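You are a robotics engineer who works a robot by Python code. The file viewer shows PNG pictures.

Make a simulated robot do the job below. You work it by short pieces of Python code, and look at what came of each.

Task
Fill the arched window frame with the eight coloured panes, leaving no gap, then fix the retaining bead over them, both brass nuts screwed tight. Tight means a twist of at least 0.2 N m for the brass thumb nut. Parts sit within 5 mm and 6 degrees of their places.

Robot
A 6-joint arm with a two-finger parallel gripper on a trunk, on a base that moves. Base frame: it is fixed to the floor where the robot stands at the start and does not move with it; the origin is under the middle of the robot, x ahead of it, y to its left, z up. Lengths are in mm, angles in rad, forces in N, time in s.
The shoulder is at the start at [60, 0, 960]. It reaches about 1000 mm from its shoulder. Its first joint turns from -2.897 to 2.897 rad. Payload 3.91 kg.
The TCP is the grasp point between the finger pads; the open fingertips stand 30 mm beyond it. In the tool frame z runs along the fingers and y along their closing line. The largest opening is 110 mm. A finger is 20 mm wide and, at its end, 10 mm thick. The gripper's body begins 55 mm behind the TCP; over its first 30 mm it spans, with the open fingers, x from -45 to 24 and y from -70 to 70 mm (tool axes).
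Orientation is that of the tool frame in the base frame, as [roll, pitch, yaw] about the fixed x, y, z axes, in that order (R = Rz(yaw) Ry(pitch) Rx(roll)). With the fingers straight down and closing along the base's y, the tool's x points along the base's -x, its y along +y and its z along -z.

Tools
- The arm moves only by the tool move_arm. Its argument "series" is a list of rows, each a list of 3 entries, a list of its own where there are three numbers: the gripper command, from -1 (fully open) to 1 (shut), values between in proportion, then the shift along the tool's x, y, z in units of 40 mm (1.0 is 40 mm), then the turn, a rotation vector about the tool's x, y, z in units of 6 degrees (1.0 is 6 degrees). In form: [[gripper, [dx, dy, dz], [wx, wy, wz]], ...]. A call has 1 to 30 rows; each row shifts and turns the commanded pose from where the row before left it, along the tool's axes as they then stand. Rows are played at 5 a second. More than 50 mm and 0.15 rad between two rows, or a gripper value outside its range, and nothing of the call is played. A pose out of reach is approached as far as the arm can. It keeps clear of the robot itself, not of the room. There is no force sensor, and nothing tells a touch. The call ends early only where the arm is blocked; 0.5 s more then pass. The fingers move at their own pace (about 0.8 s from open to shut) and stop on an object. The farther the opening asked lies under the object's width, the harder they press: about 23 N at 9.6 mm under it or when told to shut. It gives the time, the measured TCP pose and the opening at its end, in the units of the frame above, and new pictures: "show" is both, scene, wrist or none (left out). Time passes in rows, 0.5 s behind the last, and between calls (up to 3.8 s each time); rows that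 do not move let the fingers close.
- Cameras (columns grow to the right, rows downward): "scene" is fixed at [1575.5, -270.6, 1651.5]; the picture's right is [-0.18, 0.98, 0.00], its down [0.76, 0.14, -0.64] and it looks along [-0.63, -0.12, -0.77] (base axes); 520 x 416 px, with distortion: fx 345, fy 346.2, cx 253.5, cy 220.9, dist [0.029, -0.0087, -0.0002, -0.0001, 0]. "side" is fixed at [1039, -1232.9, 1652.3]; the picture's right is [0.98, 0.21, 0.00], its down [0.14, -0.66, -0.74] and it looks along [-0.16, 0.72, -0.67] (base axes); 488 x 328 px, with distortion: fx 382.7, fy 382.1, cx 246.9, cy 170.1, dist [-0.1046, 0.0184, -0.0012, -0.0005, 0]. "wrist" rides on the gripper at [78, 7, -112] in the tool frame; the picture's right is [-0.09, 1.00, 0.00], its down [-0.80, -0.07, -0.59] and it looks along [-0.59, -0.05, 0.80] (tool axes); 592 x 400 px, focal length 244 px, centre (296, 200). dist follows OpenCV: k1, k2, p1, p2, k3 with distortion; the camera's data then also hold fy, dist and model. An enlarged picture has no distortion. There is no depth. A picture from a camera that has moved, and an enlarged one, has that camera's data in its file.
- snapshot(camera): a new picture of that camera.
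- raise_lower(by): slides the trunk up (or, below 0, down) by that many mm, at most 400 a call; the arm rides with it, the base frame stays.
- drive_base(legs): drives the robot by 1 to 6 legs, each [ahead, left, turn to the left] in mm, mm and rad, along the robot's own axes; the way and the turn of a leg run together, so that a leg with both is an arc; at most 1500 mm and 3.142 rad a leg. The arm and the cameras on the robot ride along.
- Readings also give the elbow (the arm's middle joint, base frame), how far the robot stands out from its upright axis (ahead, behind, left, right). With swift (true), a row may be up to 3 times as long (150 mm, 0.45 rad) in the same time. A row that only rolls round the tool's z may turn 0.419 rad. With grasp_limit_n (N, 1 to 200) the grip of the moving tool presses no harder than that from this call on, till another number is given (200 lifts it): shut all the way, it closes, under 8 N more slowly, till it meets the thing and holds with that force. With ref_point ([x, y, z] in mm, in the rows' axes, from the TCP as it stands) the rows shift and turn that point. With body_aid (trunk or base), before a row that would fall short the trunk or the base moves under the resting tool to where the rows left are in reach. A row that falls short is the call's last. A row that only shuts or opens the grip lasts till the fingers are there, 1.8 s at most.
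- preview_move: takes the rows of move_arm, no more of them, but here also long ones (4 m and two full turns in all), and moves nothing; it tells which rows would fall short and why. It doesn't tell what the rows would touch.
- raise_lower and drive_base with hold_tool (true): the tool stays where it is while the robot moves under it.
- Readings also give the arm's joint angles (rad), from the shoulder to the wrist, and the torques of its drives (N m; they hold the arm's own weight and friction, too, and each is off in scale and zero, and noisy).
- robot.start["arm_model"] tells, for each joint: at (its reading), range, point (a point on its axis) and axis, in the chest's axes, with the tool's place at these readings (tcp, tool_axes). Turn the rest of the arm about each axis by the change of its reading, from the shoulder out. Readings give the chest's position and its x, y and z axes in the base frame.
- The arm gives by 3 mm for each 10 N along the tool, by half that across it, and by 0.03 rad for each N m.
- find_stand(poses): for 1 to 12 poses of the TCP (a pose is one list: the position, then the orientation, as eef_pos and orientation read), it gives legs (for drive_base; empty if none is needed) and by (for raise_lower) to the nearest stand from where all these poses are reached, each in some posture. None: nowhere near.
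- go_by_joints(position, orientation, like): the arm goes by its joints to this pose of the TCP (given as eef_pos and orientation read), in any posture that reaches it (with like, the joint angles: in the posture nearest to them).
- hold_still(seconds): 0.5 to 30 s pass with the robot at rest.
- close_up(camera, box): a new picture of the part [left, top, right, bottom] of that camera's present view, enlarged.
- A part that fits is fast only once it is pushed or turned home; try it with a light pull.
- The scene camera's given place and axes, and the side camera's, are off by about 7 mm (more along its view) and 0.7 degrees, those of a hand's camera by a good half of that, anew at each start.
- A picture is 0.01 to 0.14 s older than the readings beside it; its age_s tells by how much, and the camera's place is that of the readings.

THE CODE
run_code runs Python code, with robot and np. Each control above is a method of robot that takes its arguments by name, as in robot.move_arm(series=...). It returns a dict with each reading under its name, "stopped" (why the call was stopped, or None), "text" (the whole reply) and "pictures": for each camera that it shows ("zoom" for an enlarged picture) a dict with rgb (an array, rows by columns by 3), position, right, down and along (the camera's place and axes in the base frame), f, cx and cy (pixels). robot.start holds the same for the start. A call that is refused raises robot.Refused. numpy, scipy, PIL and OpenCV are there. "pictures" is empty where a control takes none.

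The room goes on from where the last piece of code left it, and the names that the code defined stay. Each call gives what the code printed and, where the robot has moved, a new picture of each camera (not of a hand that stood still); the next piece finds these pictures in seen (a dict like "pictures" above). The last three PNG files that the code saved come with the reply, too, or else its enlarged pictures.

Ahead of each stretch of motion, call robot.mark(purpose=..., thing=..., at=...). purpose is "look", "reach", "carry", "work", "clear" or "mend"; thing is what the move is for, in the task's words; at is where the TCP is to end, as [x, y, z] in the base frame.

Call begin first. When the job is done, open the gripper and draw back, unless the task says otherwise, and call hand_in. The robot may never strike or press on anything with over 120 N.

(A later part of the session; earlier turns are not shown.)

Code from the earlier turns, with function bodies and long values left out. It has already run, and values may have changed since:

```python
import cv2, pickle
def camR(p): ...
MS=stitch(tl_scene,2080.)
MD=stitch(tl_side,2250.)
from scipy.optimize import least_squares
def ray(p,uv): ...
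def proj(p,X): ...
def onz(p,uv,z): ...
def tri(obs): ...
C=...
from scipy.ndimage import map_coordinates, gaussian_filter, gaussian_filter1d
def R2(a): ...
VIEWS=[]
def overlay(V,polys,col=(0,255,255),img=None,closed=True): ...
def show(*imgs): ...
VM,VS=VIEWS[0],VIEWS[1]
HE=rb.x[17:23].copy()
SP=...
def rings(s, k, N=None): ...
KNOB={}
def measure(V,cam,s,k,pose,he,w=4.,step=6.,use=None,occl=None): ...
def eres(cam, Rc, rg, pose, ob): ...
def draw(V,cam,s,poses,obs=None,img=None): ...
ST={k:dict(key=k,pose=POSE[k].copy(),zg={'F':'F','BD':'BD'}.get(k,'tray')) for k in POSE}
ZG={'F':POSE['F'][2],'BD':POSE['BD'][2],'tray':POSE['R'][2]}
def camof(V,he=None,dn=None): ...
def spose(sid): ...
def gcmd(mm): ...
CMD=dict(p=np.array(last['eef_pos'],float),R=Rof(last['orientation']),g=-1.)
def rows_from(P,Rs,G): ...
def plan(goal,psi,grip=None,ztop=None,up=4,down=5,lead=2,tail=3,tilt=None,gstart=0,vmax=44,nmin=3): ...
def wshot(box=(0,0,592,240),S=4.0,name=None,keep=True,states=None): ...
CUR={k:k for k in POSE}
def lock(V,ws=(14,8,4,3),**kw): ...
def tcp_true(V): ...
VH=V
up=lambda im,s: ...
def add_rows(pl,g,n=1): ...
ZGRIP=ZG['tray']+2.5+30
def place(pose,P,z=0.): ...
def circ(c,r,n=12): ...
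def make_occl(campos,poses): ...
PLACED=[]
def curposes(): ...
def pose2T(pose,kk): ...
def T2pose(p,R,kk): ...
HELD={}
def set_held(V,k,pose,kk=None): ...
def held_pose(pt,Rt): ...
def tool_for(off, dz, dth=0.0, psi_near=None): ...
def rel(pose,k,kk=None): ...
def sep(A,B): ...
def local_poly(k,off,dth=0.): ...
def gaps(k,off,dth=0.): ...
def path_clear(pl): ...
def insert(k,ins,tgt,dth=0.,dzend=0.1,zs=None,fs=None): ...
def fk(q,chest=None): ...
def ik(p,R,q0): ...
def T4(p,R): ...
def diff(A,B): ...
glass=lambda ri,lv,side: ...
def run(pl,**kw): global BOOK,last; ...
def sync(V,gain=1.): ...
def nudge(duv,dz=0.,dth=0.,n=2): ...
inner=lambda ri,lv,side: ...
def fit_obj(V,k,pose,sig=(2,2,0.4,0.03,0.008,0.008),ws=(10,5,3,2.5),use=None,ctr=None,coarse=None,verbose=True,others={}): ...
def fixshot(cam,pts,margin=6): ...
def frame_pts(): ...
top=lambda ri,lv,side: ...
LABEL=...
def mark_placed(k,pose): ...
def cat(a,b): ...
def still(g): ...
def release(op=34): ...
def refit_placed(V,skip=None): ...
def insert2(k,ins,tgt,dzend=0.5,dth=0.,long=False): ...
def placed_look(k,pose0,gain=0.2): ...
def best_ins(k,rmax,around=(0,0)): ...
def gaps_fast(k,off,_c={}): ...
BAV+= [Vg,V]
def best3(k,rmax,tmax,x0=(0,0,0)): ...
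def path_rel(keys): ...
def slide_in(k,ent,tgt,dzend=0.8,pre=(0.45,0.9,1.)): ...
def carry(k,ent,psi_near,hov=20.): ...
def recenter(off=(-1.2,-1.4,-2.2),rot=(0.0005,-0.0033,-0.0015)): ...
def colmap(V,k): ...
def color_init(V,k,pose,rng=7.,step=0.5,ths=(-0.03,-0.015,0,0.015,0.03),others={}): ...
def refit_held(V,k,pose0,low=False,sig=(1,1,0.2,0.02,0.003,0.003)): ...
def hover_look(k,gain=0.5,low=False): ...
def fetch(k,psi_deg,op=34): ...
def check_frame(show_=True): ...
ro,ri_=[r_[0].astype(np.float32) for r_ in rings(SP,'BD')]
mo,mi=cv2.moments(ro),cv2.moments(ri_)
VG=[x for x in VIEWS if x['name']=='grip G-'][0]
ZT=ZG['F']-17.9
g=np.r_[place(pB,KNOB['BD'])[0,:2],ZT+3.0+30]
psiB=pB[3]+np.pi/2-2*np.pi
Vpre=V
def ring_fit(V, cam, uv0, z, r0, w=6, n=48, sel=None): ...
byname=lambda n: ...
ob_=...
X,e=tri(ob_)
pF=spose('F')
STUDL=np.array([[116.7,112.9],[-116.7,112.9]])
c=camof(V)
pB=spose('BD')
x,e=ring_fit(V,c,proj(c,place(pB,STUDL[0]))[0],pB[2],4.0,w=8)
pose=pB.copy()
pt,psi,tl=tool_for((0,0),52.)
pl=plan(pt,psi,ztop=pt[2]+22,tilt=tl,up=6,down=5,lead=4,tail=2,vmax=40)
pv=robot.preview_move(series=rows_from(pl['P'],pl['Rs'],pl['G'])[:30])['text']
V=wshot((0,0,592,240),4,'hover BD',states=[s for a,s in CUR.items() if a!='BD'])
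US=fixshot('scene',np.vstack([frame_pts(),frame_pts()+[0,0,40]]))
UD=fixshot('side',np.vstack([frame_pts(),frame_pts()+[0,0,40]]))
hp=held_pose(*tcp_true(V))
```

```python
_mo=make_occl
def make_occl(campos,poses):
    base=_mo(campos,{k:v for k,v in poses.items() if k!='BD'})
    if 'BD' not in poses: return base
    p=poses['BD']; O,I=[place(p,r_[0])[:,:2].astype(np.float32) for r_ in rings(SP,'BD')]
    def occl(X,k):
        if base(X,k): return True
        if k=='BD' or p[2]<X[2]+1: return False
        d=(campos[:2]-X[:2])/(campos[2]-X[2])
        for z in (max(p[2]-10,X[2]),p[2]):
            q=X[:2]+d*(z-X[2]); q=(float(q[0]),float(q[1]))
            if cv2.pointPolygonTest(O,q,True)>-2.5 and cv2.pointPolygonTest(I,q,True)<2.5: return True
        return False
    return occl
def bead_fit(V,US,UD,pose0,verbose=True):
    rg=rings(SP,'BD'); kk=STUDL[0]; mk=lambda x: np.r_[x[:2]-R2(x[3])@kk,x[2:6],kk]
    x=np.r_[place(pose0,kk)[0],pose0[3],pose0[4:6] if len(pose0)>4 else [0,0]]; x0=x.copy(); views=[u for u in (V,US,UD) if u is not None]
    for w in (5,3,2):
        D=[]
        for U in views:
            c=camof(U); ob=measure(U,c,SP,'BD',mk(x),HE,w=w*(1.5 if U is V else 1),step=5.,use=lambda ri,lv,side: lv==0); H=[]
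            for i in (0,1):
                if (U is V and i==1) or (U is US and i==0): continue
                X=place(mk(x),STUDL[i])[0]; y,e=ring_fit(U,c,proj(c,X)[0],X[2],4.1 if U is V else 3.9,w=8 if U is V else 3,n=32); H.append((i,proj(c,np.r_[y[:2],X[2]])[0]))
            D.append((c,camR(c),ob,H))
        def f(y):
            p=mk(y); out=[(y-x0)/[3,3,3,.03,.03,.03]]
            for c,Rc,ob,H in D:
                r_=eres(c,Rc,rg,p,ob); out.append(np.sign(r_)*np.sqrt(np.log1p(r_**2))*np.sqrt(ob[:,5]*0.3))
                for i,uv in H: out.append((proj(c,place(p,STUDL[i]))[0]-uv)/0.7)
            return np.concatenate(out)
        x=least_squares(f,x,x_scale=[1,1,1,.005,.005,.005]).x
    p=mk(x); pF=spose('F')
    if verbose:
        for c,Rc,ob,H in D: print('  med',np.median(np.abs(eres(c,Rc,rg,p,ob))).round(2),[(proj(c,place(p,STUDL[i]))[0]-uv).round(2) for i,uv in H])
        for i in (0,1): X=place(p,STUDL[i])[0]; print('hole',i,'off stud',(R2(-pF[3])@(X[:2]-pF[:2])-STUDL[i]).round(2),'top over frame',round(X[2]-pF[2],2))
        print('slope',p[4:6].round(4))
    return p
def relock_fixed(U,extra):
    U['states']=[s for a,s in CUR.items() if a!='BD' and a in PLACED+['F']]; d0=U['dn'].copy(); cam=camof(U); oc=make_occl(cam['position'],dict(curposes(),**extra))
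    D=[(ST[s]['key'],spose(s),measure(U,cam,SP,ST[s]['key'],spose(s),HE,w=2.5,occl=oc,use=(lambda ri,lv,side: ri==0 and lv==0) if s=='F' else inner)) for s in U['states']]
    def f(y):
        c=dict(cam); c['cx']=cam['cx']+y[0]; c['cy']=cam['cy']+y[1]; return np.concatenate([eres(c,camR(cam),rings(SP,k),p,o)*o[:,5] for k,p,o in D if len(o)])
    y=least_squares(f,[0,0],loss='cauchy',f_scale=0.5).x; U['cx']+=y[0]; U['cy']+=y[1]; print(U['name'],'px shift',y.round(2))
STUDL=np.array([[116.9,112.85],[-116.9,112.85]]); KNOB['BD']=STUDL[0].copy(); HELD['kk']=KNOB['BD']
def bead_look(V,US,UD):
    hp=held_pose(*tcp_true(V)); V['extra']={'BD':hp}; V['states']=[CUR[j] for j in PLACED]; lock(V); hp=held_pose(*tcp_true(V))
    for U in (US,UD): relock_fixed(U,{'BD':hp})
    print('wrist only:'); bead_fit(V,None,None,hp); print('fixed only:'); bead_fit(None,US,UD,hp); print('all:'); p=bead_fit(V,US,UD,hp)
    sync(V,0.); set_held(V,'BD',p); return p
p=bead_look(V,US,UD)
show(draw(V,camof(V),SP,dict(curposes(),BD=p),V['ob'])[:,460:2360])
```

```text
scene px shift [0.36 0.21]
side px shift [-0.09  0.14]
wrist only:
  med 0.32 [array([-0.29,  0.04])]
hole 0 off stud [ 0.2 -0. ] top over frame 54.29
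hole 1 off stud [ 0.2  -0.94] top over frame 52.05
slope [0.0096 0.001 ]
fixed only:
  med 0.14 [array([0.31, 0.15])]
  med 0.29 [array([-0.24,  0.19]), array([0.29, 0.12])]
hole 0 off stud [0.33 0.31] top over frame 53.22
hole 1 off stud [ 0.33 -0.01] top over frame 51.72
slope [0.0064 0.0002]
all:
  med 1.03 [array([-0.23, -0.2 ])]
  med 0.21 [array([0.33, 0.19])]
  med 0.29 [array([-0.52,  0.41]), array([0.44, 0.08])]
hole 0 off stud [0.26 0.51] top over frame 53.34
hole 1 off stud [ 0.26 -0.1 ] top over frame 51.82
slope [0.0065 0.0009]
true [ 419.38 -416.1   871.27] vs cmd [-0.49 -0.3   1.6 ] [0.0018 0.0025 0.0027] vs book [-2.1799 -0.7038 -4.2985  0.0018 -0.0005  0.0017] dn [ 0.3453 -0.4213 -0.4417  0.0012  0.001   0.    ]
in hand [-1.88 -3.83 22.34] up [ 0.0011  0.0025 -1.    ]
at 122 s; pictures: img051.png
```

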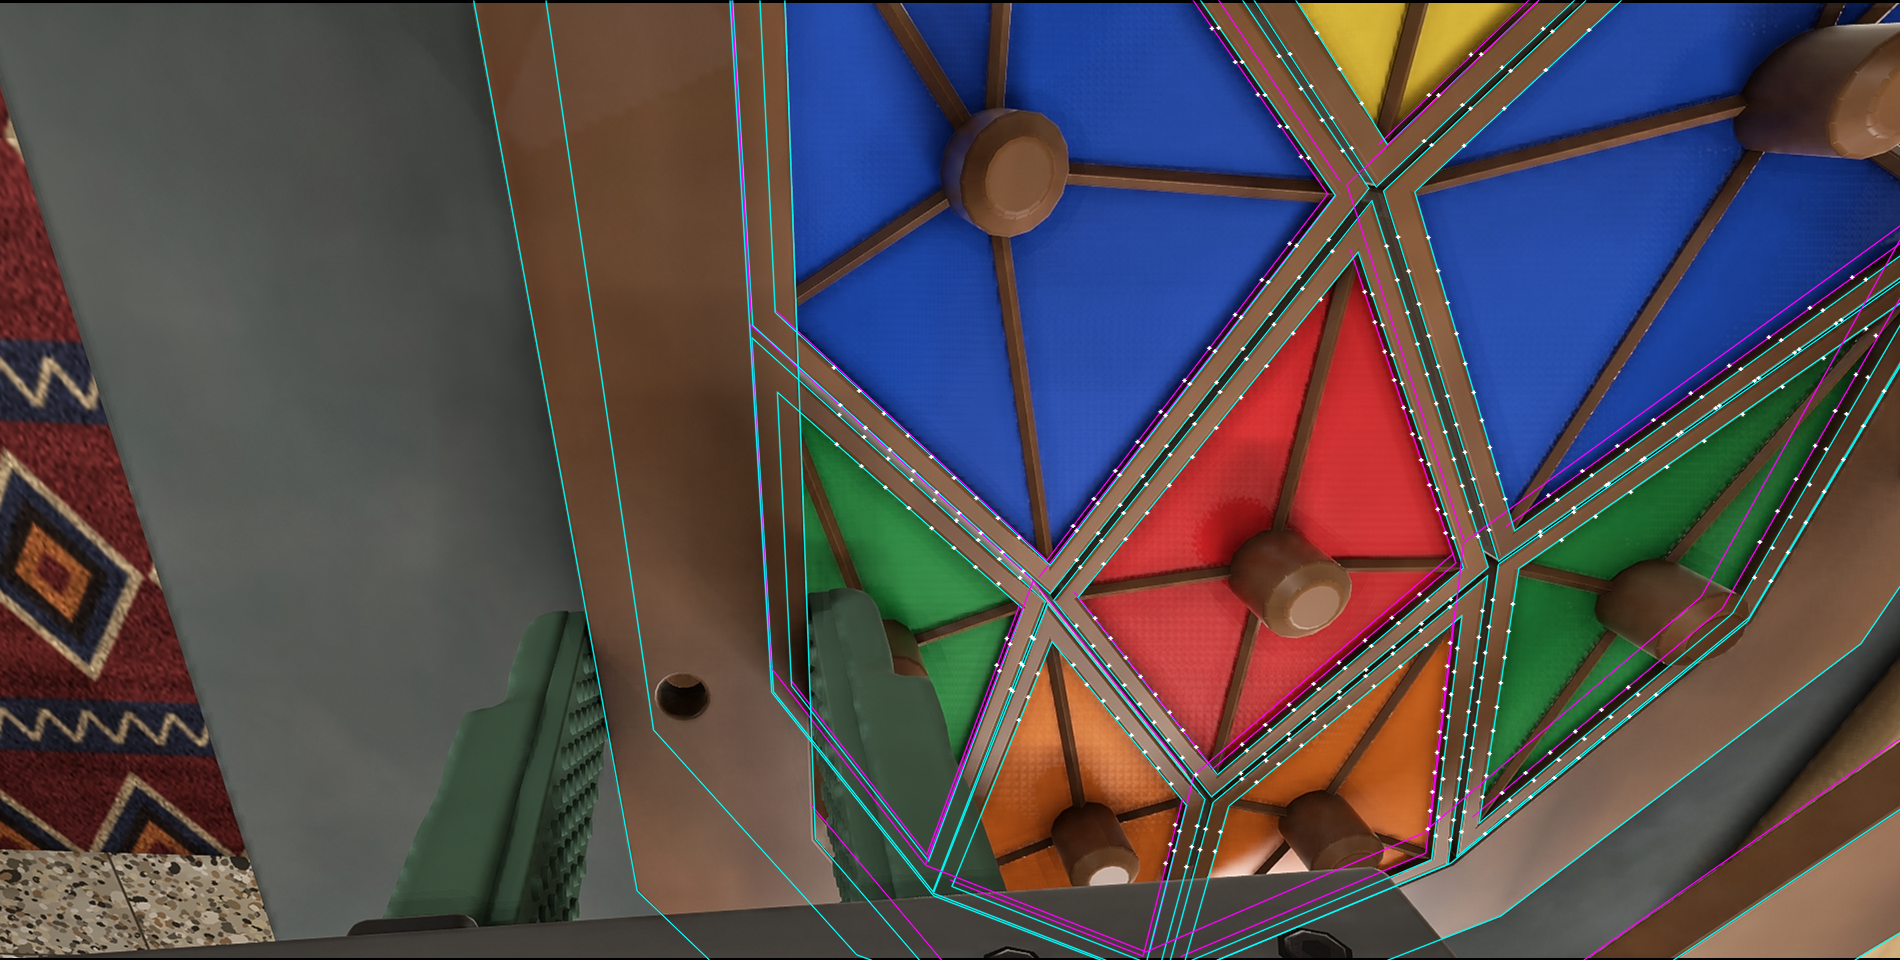

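```python
run(nudge((-0.2,-0.3),dz=-16.8,n=4))
V=wshot((0,0,592,240),4,'low BD',states=[])
US=fixshot('scene',np.vstack([frame_pts(),frame_pts()+[0,0,20]])); UD=fixshot('side',np.vstack([frame_pts(),frame_pts()+[0,0,20]]))
p=bead_look(V,US,UD)
show(up(V['rgb'][560:820,980:1340],3),up(US['rgb'],2),up(UD['rgb'],2))
```

```text
t 122.8 rows 4 tcp [419.6, -416.5, 853.2] err [-0.52 -0.97  0.33] rot [0.0003 0.0014 0.0011] gap 33.0 q [0.501, 1.126, 0.0, 0.698, -0.003, 1.318, -0.62] tq [-0.47, -28.25, 0.79, -9.72, -0.84, 0.2, -0.02] chest [978.4, 92.8, 965.4]
scene px shift [0.38 0.23]
side px shift [0.18 0.01]
wrist only:
  med 0.07 [array([-0.32,  0.05])]
hole 0 off stud [-0.37 -0.2 ] top over frame 37.2
hole 1 off stud [-0.37 -0.9 ] top over frame 34.99
slope [ 0.0094 -0.0009]
fixed only:
  med 0.13 [array([0.32, 0.04])]
  med 0.27 [array([-0.22,  0.16]), array([0.29, 0.04])]
hole 0 off stud [-0.22  0.35] top over frame 35.85
hole 1 off stud [-0.22 -0.01] top over frame 34.4
slope [0.0062 0.0003]
all:
  med 1.61 [array([ 0.04, -0.21])]
  med 0.16 [array([ 0.3 , -0.01])]
  med 0.29 [array([-0.24,  0.16]), array([ 0.48, -0.18])]
hole 0 off stud [-0.32  0.47] top over frame 35.98
hole 1 off stud [-0.32 -0.  ] top over frame 34.53
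slope [0.0062 0.0007]
true [ 419.97 -416.03  854.04] vs cmd [-0.15 -0.49  1.18] [0.0009 0.0025 0.0025] vs book [-1.7922 -0.8934 -4.7271  0.0009 -0.0005  0.0015] dn [ 0.7498 -0.3571 -0.0346  0.0014 -0.0002  0.0009]
in hand [-2.   -3.82 22.46] up [ 0.0001  0.0024 -1.    ]
at 123 s; pictures: scene, wrist, side, img052.png, img053.png, img054.png
```

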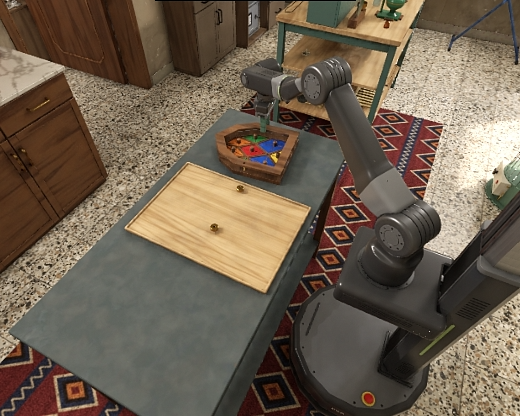

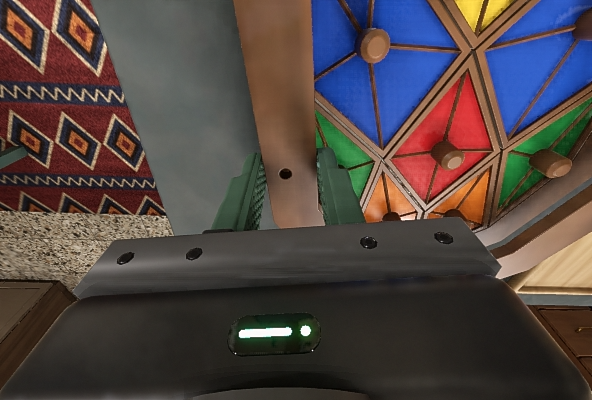

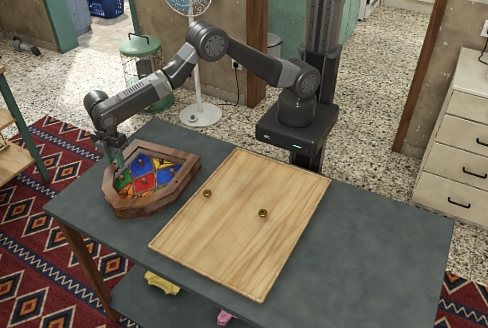

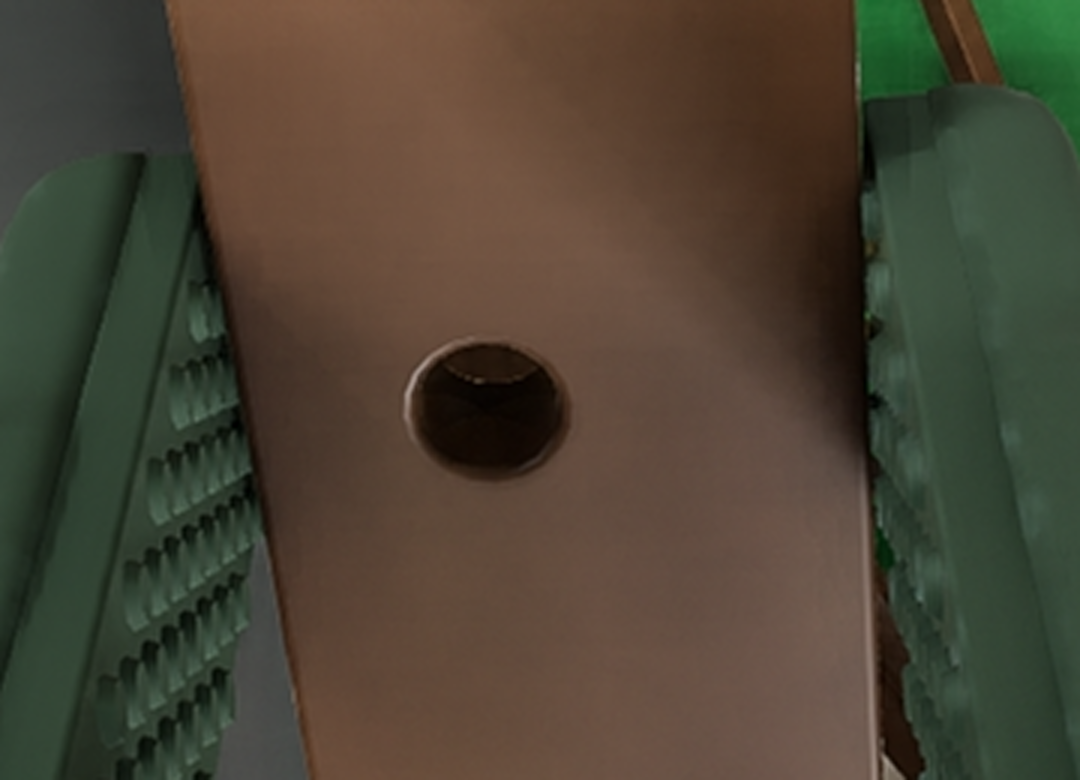

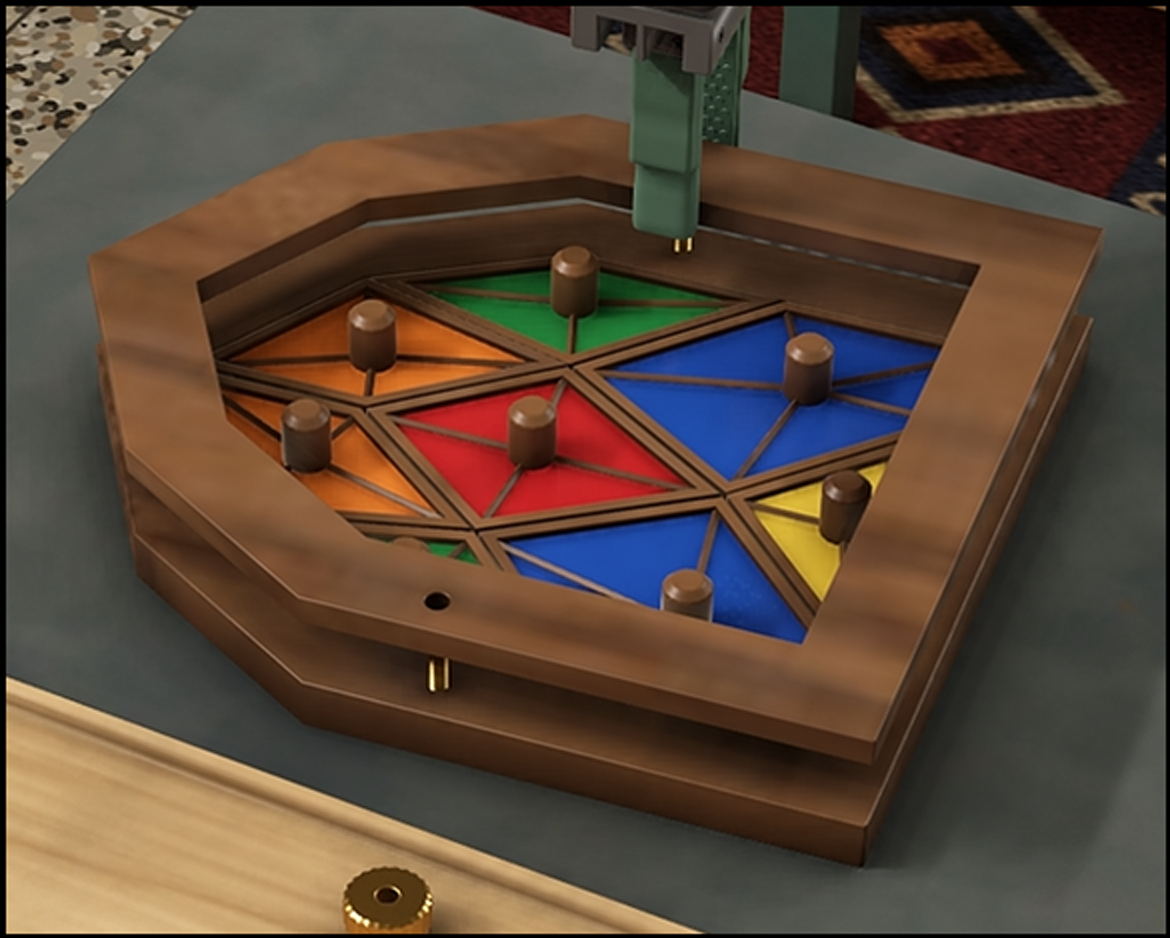

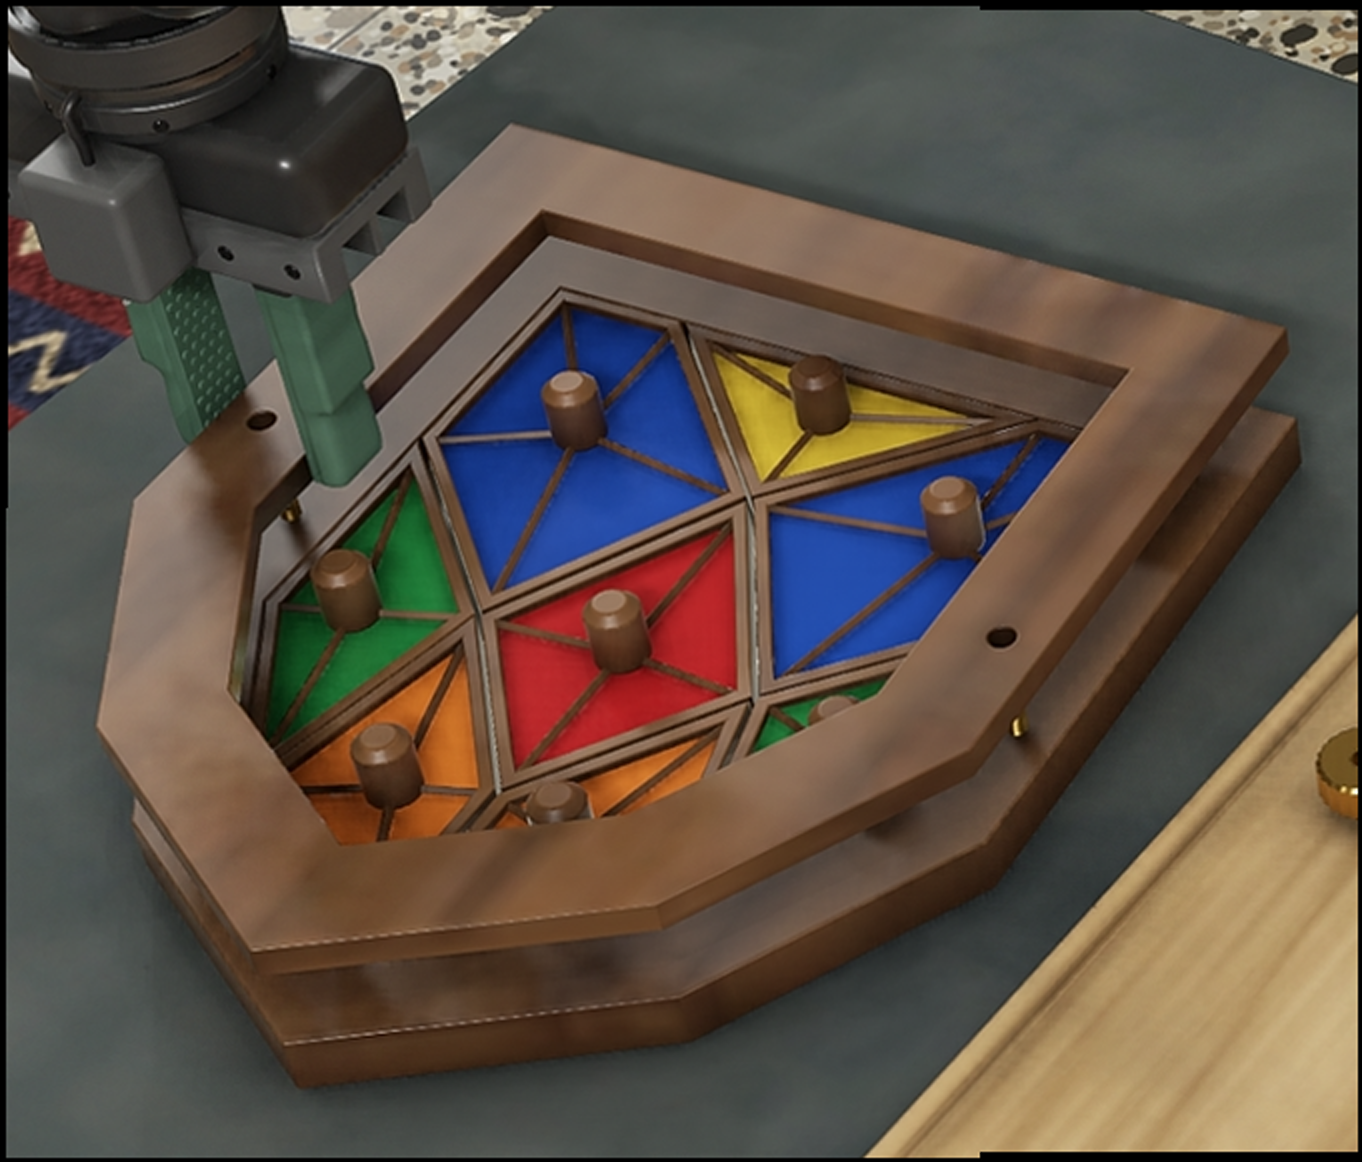

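```python
def by_steps(ds,duv=(0,0)):
    pF=spose('F'); d=R2(pF[3])@np.array(duv,float); n=len(ds); c=np.cumsum(ds)
    return dict(P=np.array([CMD['p']+np.r_[d,z] for z in c]),Rs=[CMD['R']]*n,A=np.full(n,CMD['psi']),G=np.full(n,CMD['g']))
run(by_steps([-1.5,-2.2,-2.6,-3.5,-4.5,-4.5,-3.5,-2.2,-0.9],(0.1,0)))
V=wshot((0,0,592,240),4,'down BD',states=[])
US=fixshot('scene',frame_pts()); UD=fixshot('side',frame_pts())
p=bead_look(V,US,UD)
show(up(V['rgb'][560:820,980:1340],3),up(US['rgb'],2),up(UD['rgb'],2))
```

```text
t 124.9 rows 9 tcp [418.8, -415.5, 829.8] err [-1.22  0.02  2.33] rot [ 0.002  -0.0009  0.0001] gap 33.0 q [0.501, 1.154, 0.0, 0.714, -0.002, 1.276, -0.621] tq [0.01, -28.23, 0.87, -9.72, -0.92, 0.26, 0.02] chest [978.4, 92.8, 965.4]
scene px shift [0.23 0.16]
side px shift [ 0.25 -0.04]
wrist only:
  med 0.86 [array([-0.4 ,  0.06])]
hole 0 off stud [-0.81 -0.44] top over frame 12.03
hole 1 off stud [-0.79 -3.88] top over frame 11.6
slope [ 0.0019 -0.0096]
fixed only:
  med 0.16 [array([ 0.82, -0.36])]
  med 0.25 [array([-1.73,  0.29]), array([-1.35, -0.93])]
hole 0 off stud [-0.37 -0.55] top over frame 10.7
hole 1 off stud [-0.37 -0.62] top over frame 9.93
slope [ 0.0033 -0.0012]
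all:
  med 2.7 [array([-0.36, -0.91])]
  med 0.28 [array([ 0.71, -0.74])]
  med 0.33 [array([-1.78,  1.05]), array([-0.41,  0.4 ])]
hole 0 off stud [-0.81  0.05] top over frame 11.11
hole 1 off stud [-0.81 -0.88] top over frame 10.36
slope [0.0032 0.0009]
true [ 419.86 -415.43  829.74] vs cmd [-0.17  0.09  2.27] [0.0034 0.0003 0.0036] vs book [-1.7301 -0.3126 -3.6368  0.0034 -0.0027  0.0026] dn [-0.1045 -0.1139 -0.0185  0.0031  0.0019 -0.0004]
in hand [-2.21 -3.16 23.01] up [ 0.0031  0.0012 -1.    ]
at 125 s; pictures: scene, wrist, side, img055.png, img056.png, img057.png
```

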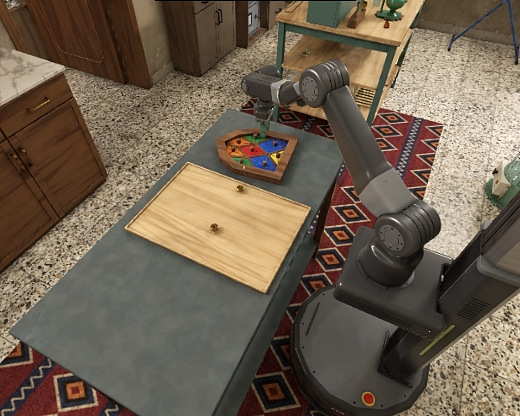

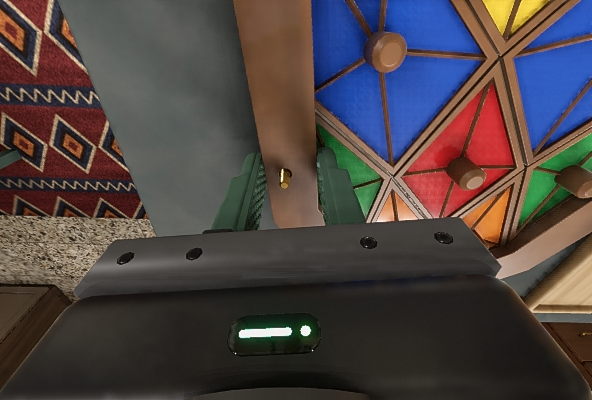

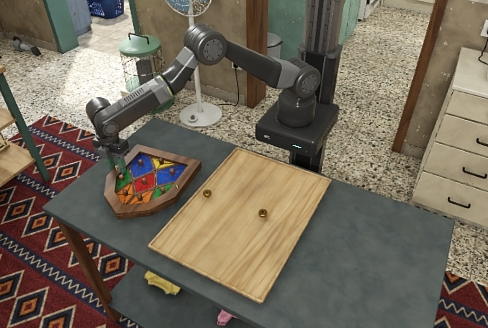

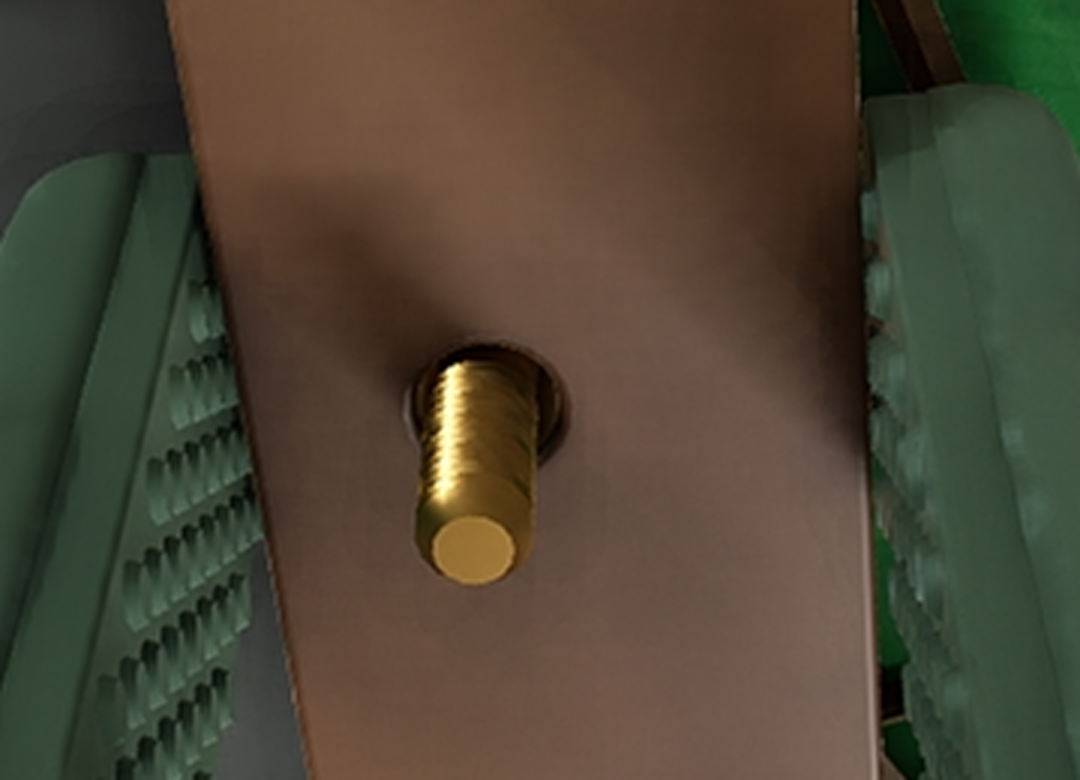

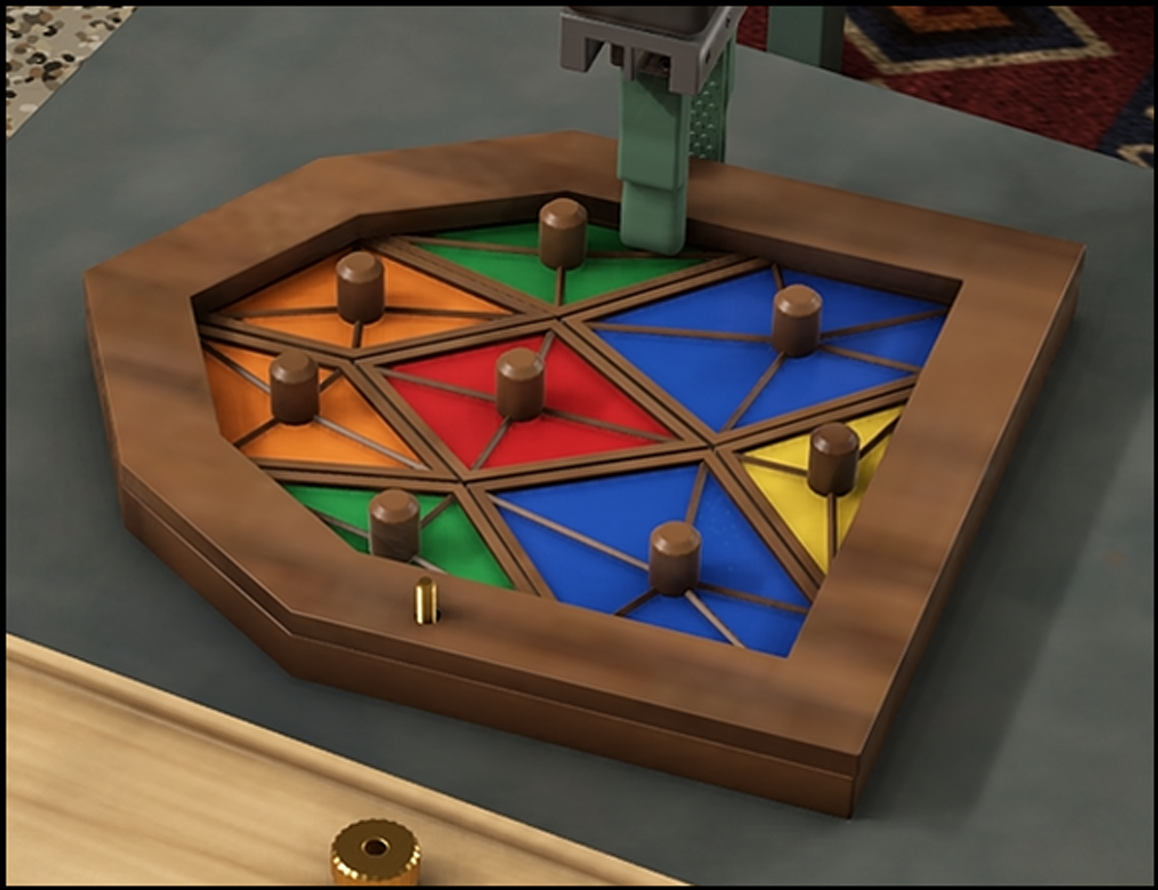

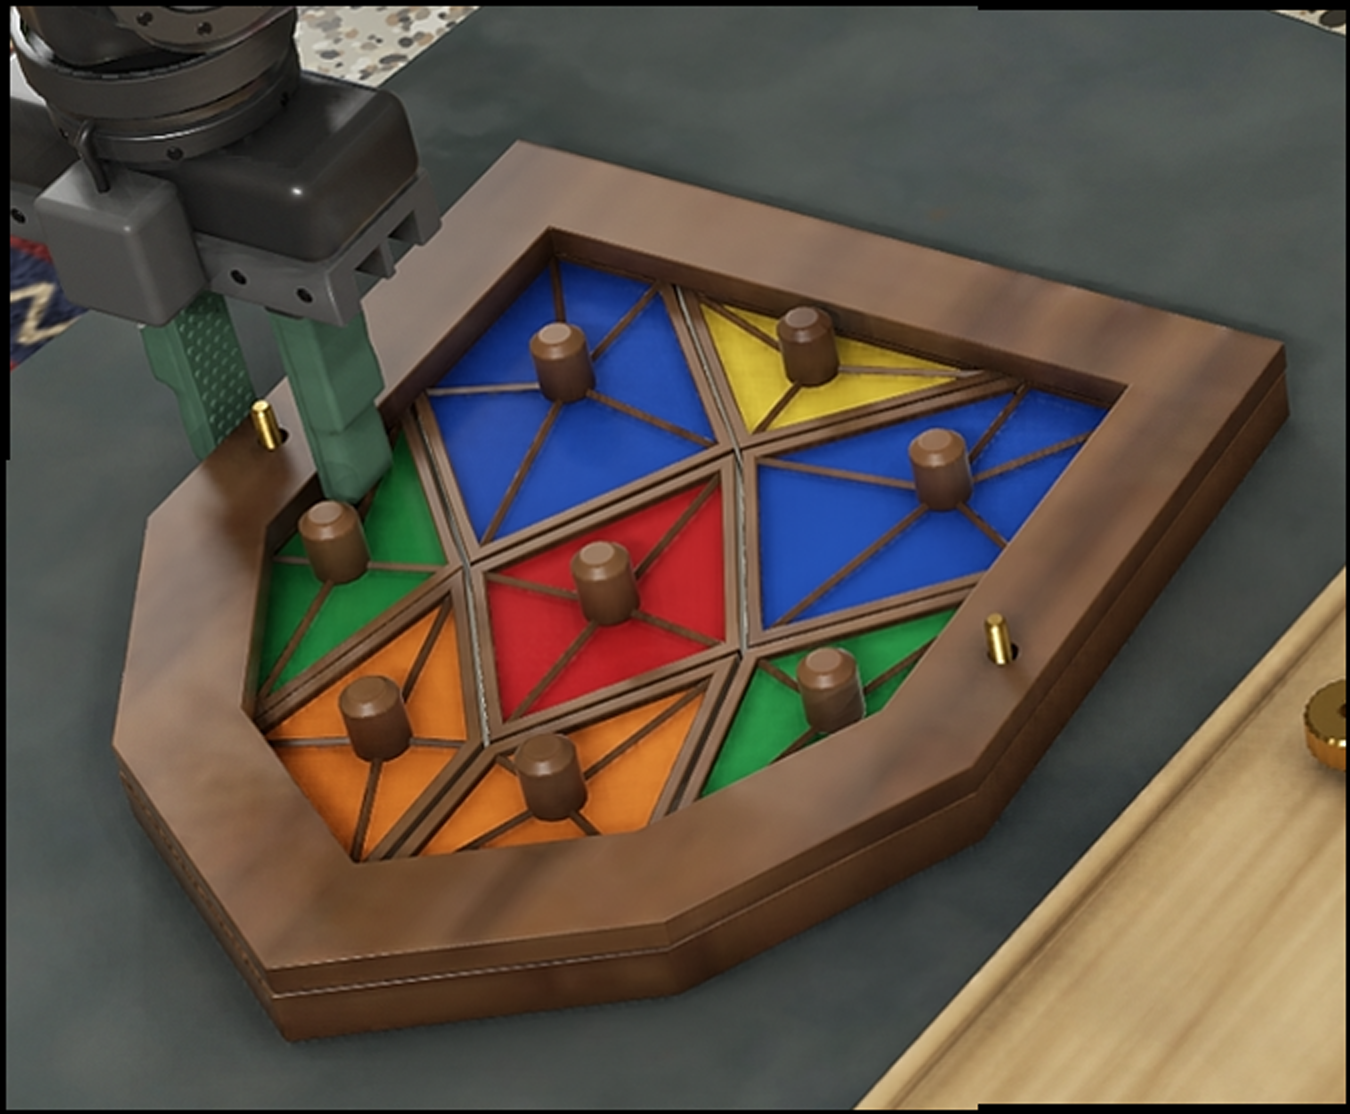

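```python
robot.mark(purpose='clear',thing='retaining bead',at=(CMD['p']+[0,0,50]).tolist())
run(add_rows(nudge((0,0),dz=-0.5,n=1),gcmd(42)))
recenter((-1.0,-1.8,-1.6),rot=(0.0,-0.0025,-0.001))
NUT=[]
for i,(a,b) in enumerate((((934.5,759.5),(676,603)),((1388,709.5),(1741,467)))):
    X,e=tri([(camof(MS),C['NUT'][i][0]),(camof(MD),C['NUT'][i][1]),(camof(VS),a),(camof(VH),b)]); NUT.append(X); print('nut',X.round(2),np.round(e,2))
g=NUT[0]+[0,0,-10.5+30]
pl=plan(g,np.radians(-18),gcmd(42),ztop=884,up=4,down=6,lead=3,tail=4)
pv=robot.preview_move(series=rows_from(pl['P'],pl['Rs'],pl['G'])[:30])['text']; print(pv); assert 'every row' in pv
robot.mark(purpose='reach',thing='brass nut',at=g.tolist()); run(add_rows(pl,1.))
V=wshot((0,0,592,240),4,'grip nut0',states=[]); sync(V,0.)
Z=wshot((240,120,339,187),6,'grip nut0 z',states=[],keep=False) 
US=fixshot('scene',frame_pts()); UD=fixshot('side',frame_pts())
show(up(V['rgb'][520:860,960:1380],3),up(US['rgb'],2))
```

```text
t 125.8 rows 2 tcp [419.3, -415.1, 827.3] err [-0.72  0.42  0.33] rot [ 0.     -0.0006  0.0001] gap 41.8 q [0.501, 1.155, 0.0, 0.714, -0.002, 1.274, -0.621] tq [-0.38, -27.84, 0.83, -8.7, -0.88, -0.04, 0.0] chest [978.5, 93.0, 965.4]
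nut [ 742.14 -452.12  801.11] [0.28 0.31 0.21 0.14]
nut [ 927.17 -497.9   800.93] [0.3  0.26 0.12 0.19]
every row is in reach
t 131.7 rows 21 tcp [740.3, -450.4, 817.6] err [-1.84  1.72 -3.01] rot [-0.0022  0.0018 -0.0024] gap 25.1 q [0.024, 0.836, 0.0, 1.429, 0.002, 0.876, -1.566] tq [0.34, -20.04, 0.93, -6.73, -0.72, 0.09, -0.08] chest [980.6, 93.8, 966.4]
true [ 740.37 -450.87  819.42] vs cmd [-1.77  1.25 -1.19] [-0.0033 -0.0002 -0.0018] vs book [-2.7784 -0.8718 -1.9868 -0.0033 -0.0027 -0.0027] dn [0. 0. 0. 0. 0. 0.]
at 132 s; pictures: scene, wrist, side, img058.png, img059.png
```

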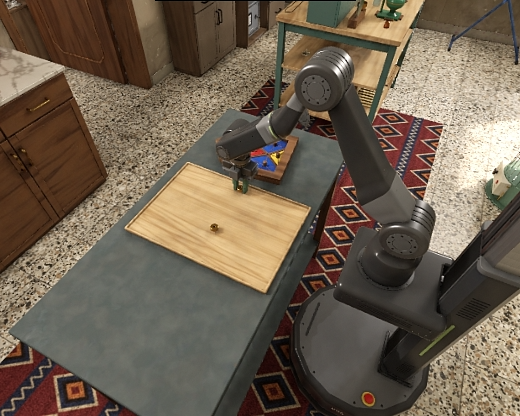

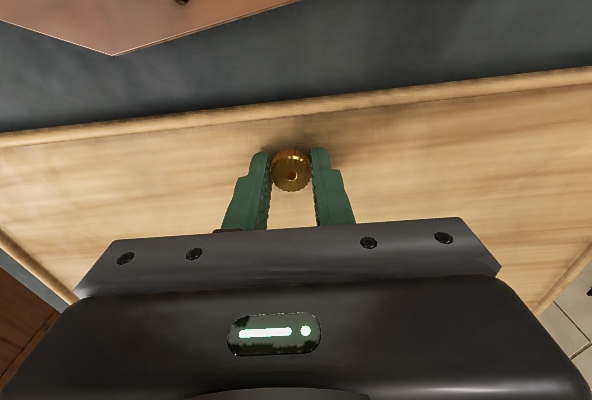

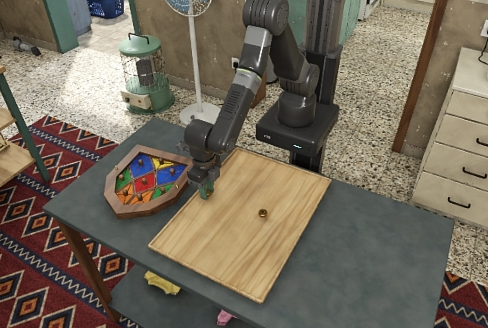

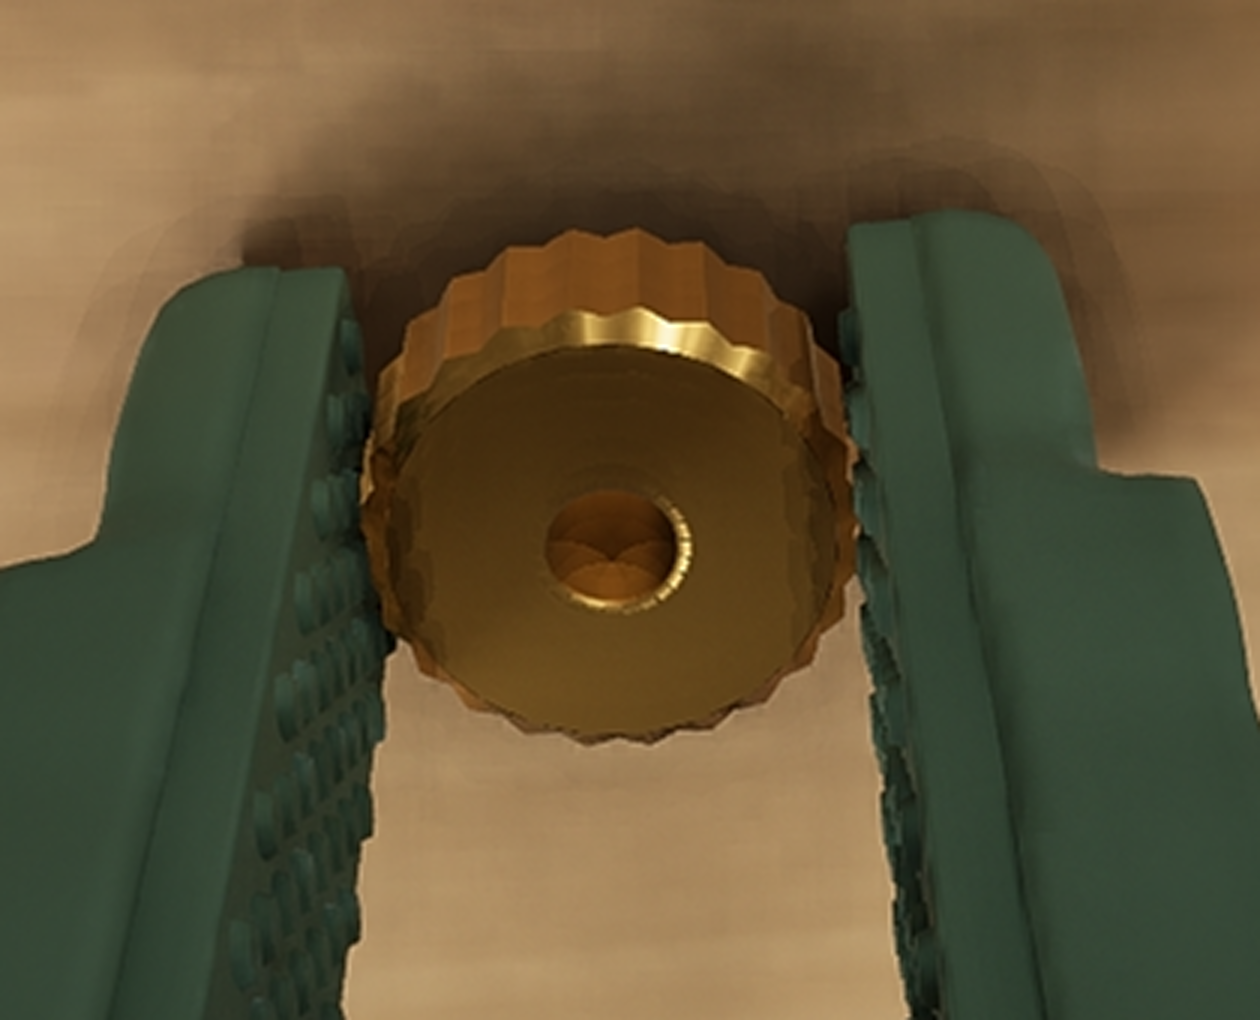

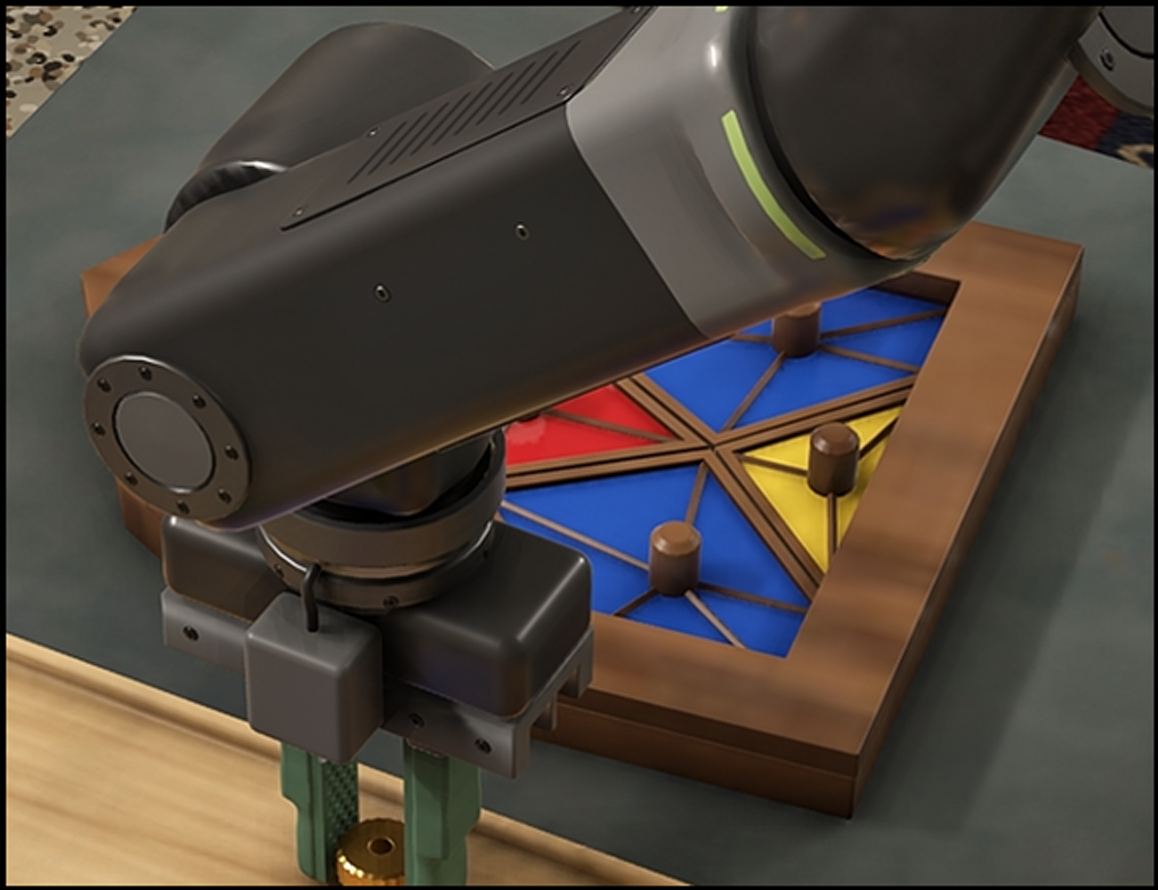

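```python
pF=spose('F'); p0=np.r_[pF[:2],pF[2]+10,pF[3]]
relock_fixed(UD,{'BD':p0})
pb,ob=fit_obj(UD,'BD',p0,sig=(1.5,1.5,0.1,0.01,1e-4,1e-4),ws=(4,2.5),use=lambda ri,lv,side: lv==0,ctr=np.array([0,112.85])); print('bead',rel(pb,'BD',np.array([0,112.85])).round(3))
ST['BD@f']=dict(key='BD',pose=pb[:4].copy(),zg=None); CUR['BD']='BD@f'
V['states']=['BD@f']; lock(V); sync(V,0.)
c=camof(V); pt,Rt=tcp_true(V)
uv0=np.array([960+612/3,520+548/3])
x,e=ring_fit(V,c,uv0,801.05,3.3,w=4); print('hole',x.round(2),e.round(3)); 
x2,e=ring_fit(V,c,uv0,801.05,11.5,w=4,sel=lambda u:u[1]<uv0[1]-15); print('face',x2.round(2),e.round(3))
for n,uv in zip(NUT,((676,603),(1741,467))):
    print('before',ring_fit(VH,camof(VH),uv,801.05,3.3,w=3)[0].round(2),ring_fit(VH,camof(VH),uv,801.05,11.5,w=3)[0].round(2))
print('scene ray',onz(camof(US),(381/2,846/2),801.05).round(2))
print('in hand',(Rt.T@(np.r_[x[:2],801.05]-pt)).round(2))
im=draw(V,c,SP,{'BD':spose('BD@f')},V['ob']); im=overlay(dict(c,rgb=im),[np.c_[circ(x[:2],x[2],40),np.full(40,801.05)],np.c_[circ(x[:2],11.5,40),np.full(40,801.05)]])
show(im[:,230:2130],up(im[560:800,1020:1320],4))
```

```text
side px shift [ 0.43 -0.1 ]
BD fit 359 pts med 0.21 inl 0.98 shift [ 0.344 -0.174  0.015  0.003  0.    -0.   ] sd [0.111 0.144 0.098 0.002 0.    0.   ]
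bead [-0.368  0.114 10.015  0.003]
true [ 740.83 -450.16  819.01] vs cmd [-1.32  1.96 -1.61] [-0.0025 -0.0007 -0.0012] vs book [-2.3227 -0.1658 -2.4011 -0.0025 -0.0032 -0.0022] dn [ 0.3853  0.5691 -0.4194  0.0009 -0.0005  0.0006]
hole [ 741.27 -450.73    3.4 ] 0.053
face [ 741.35 -450.76   11.56] 0.014
before [ 742.08 -452.12    3.35] [ 741.74 -452.27   11.67]
before [ 927.07 -498.02    3.36] [ 927.09 -498.07   11.46]
scene ray [ 741.48 -450.25  801.05]
in hand [-0.57 -0.37 17.96]
at 132 s; pictures: img060.png, img061.png
```

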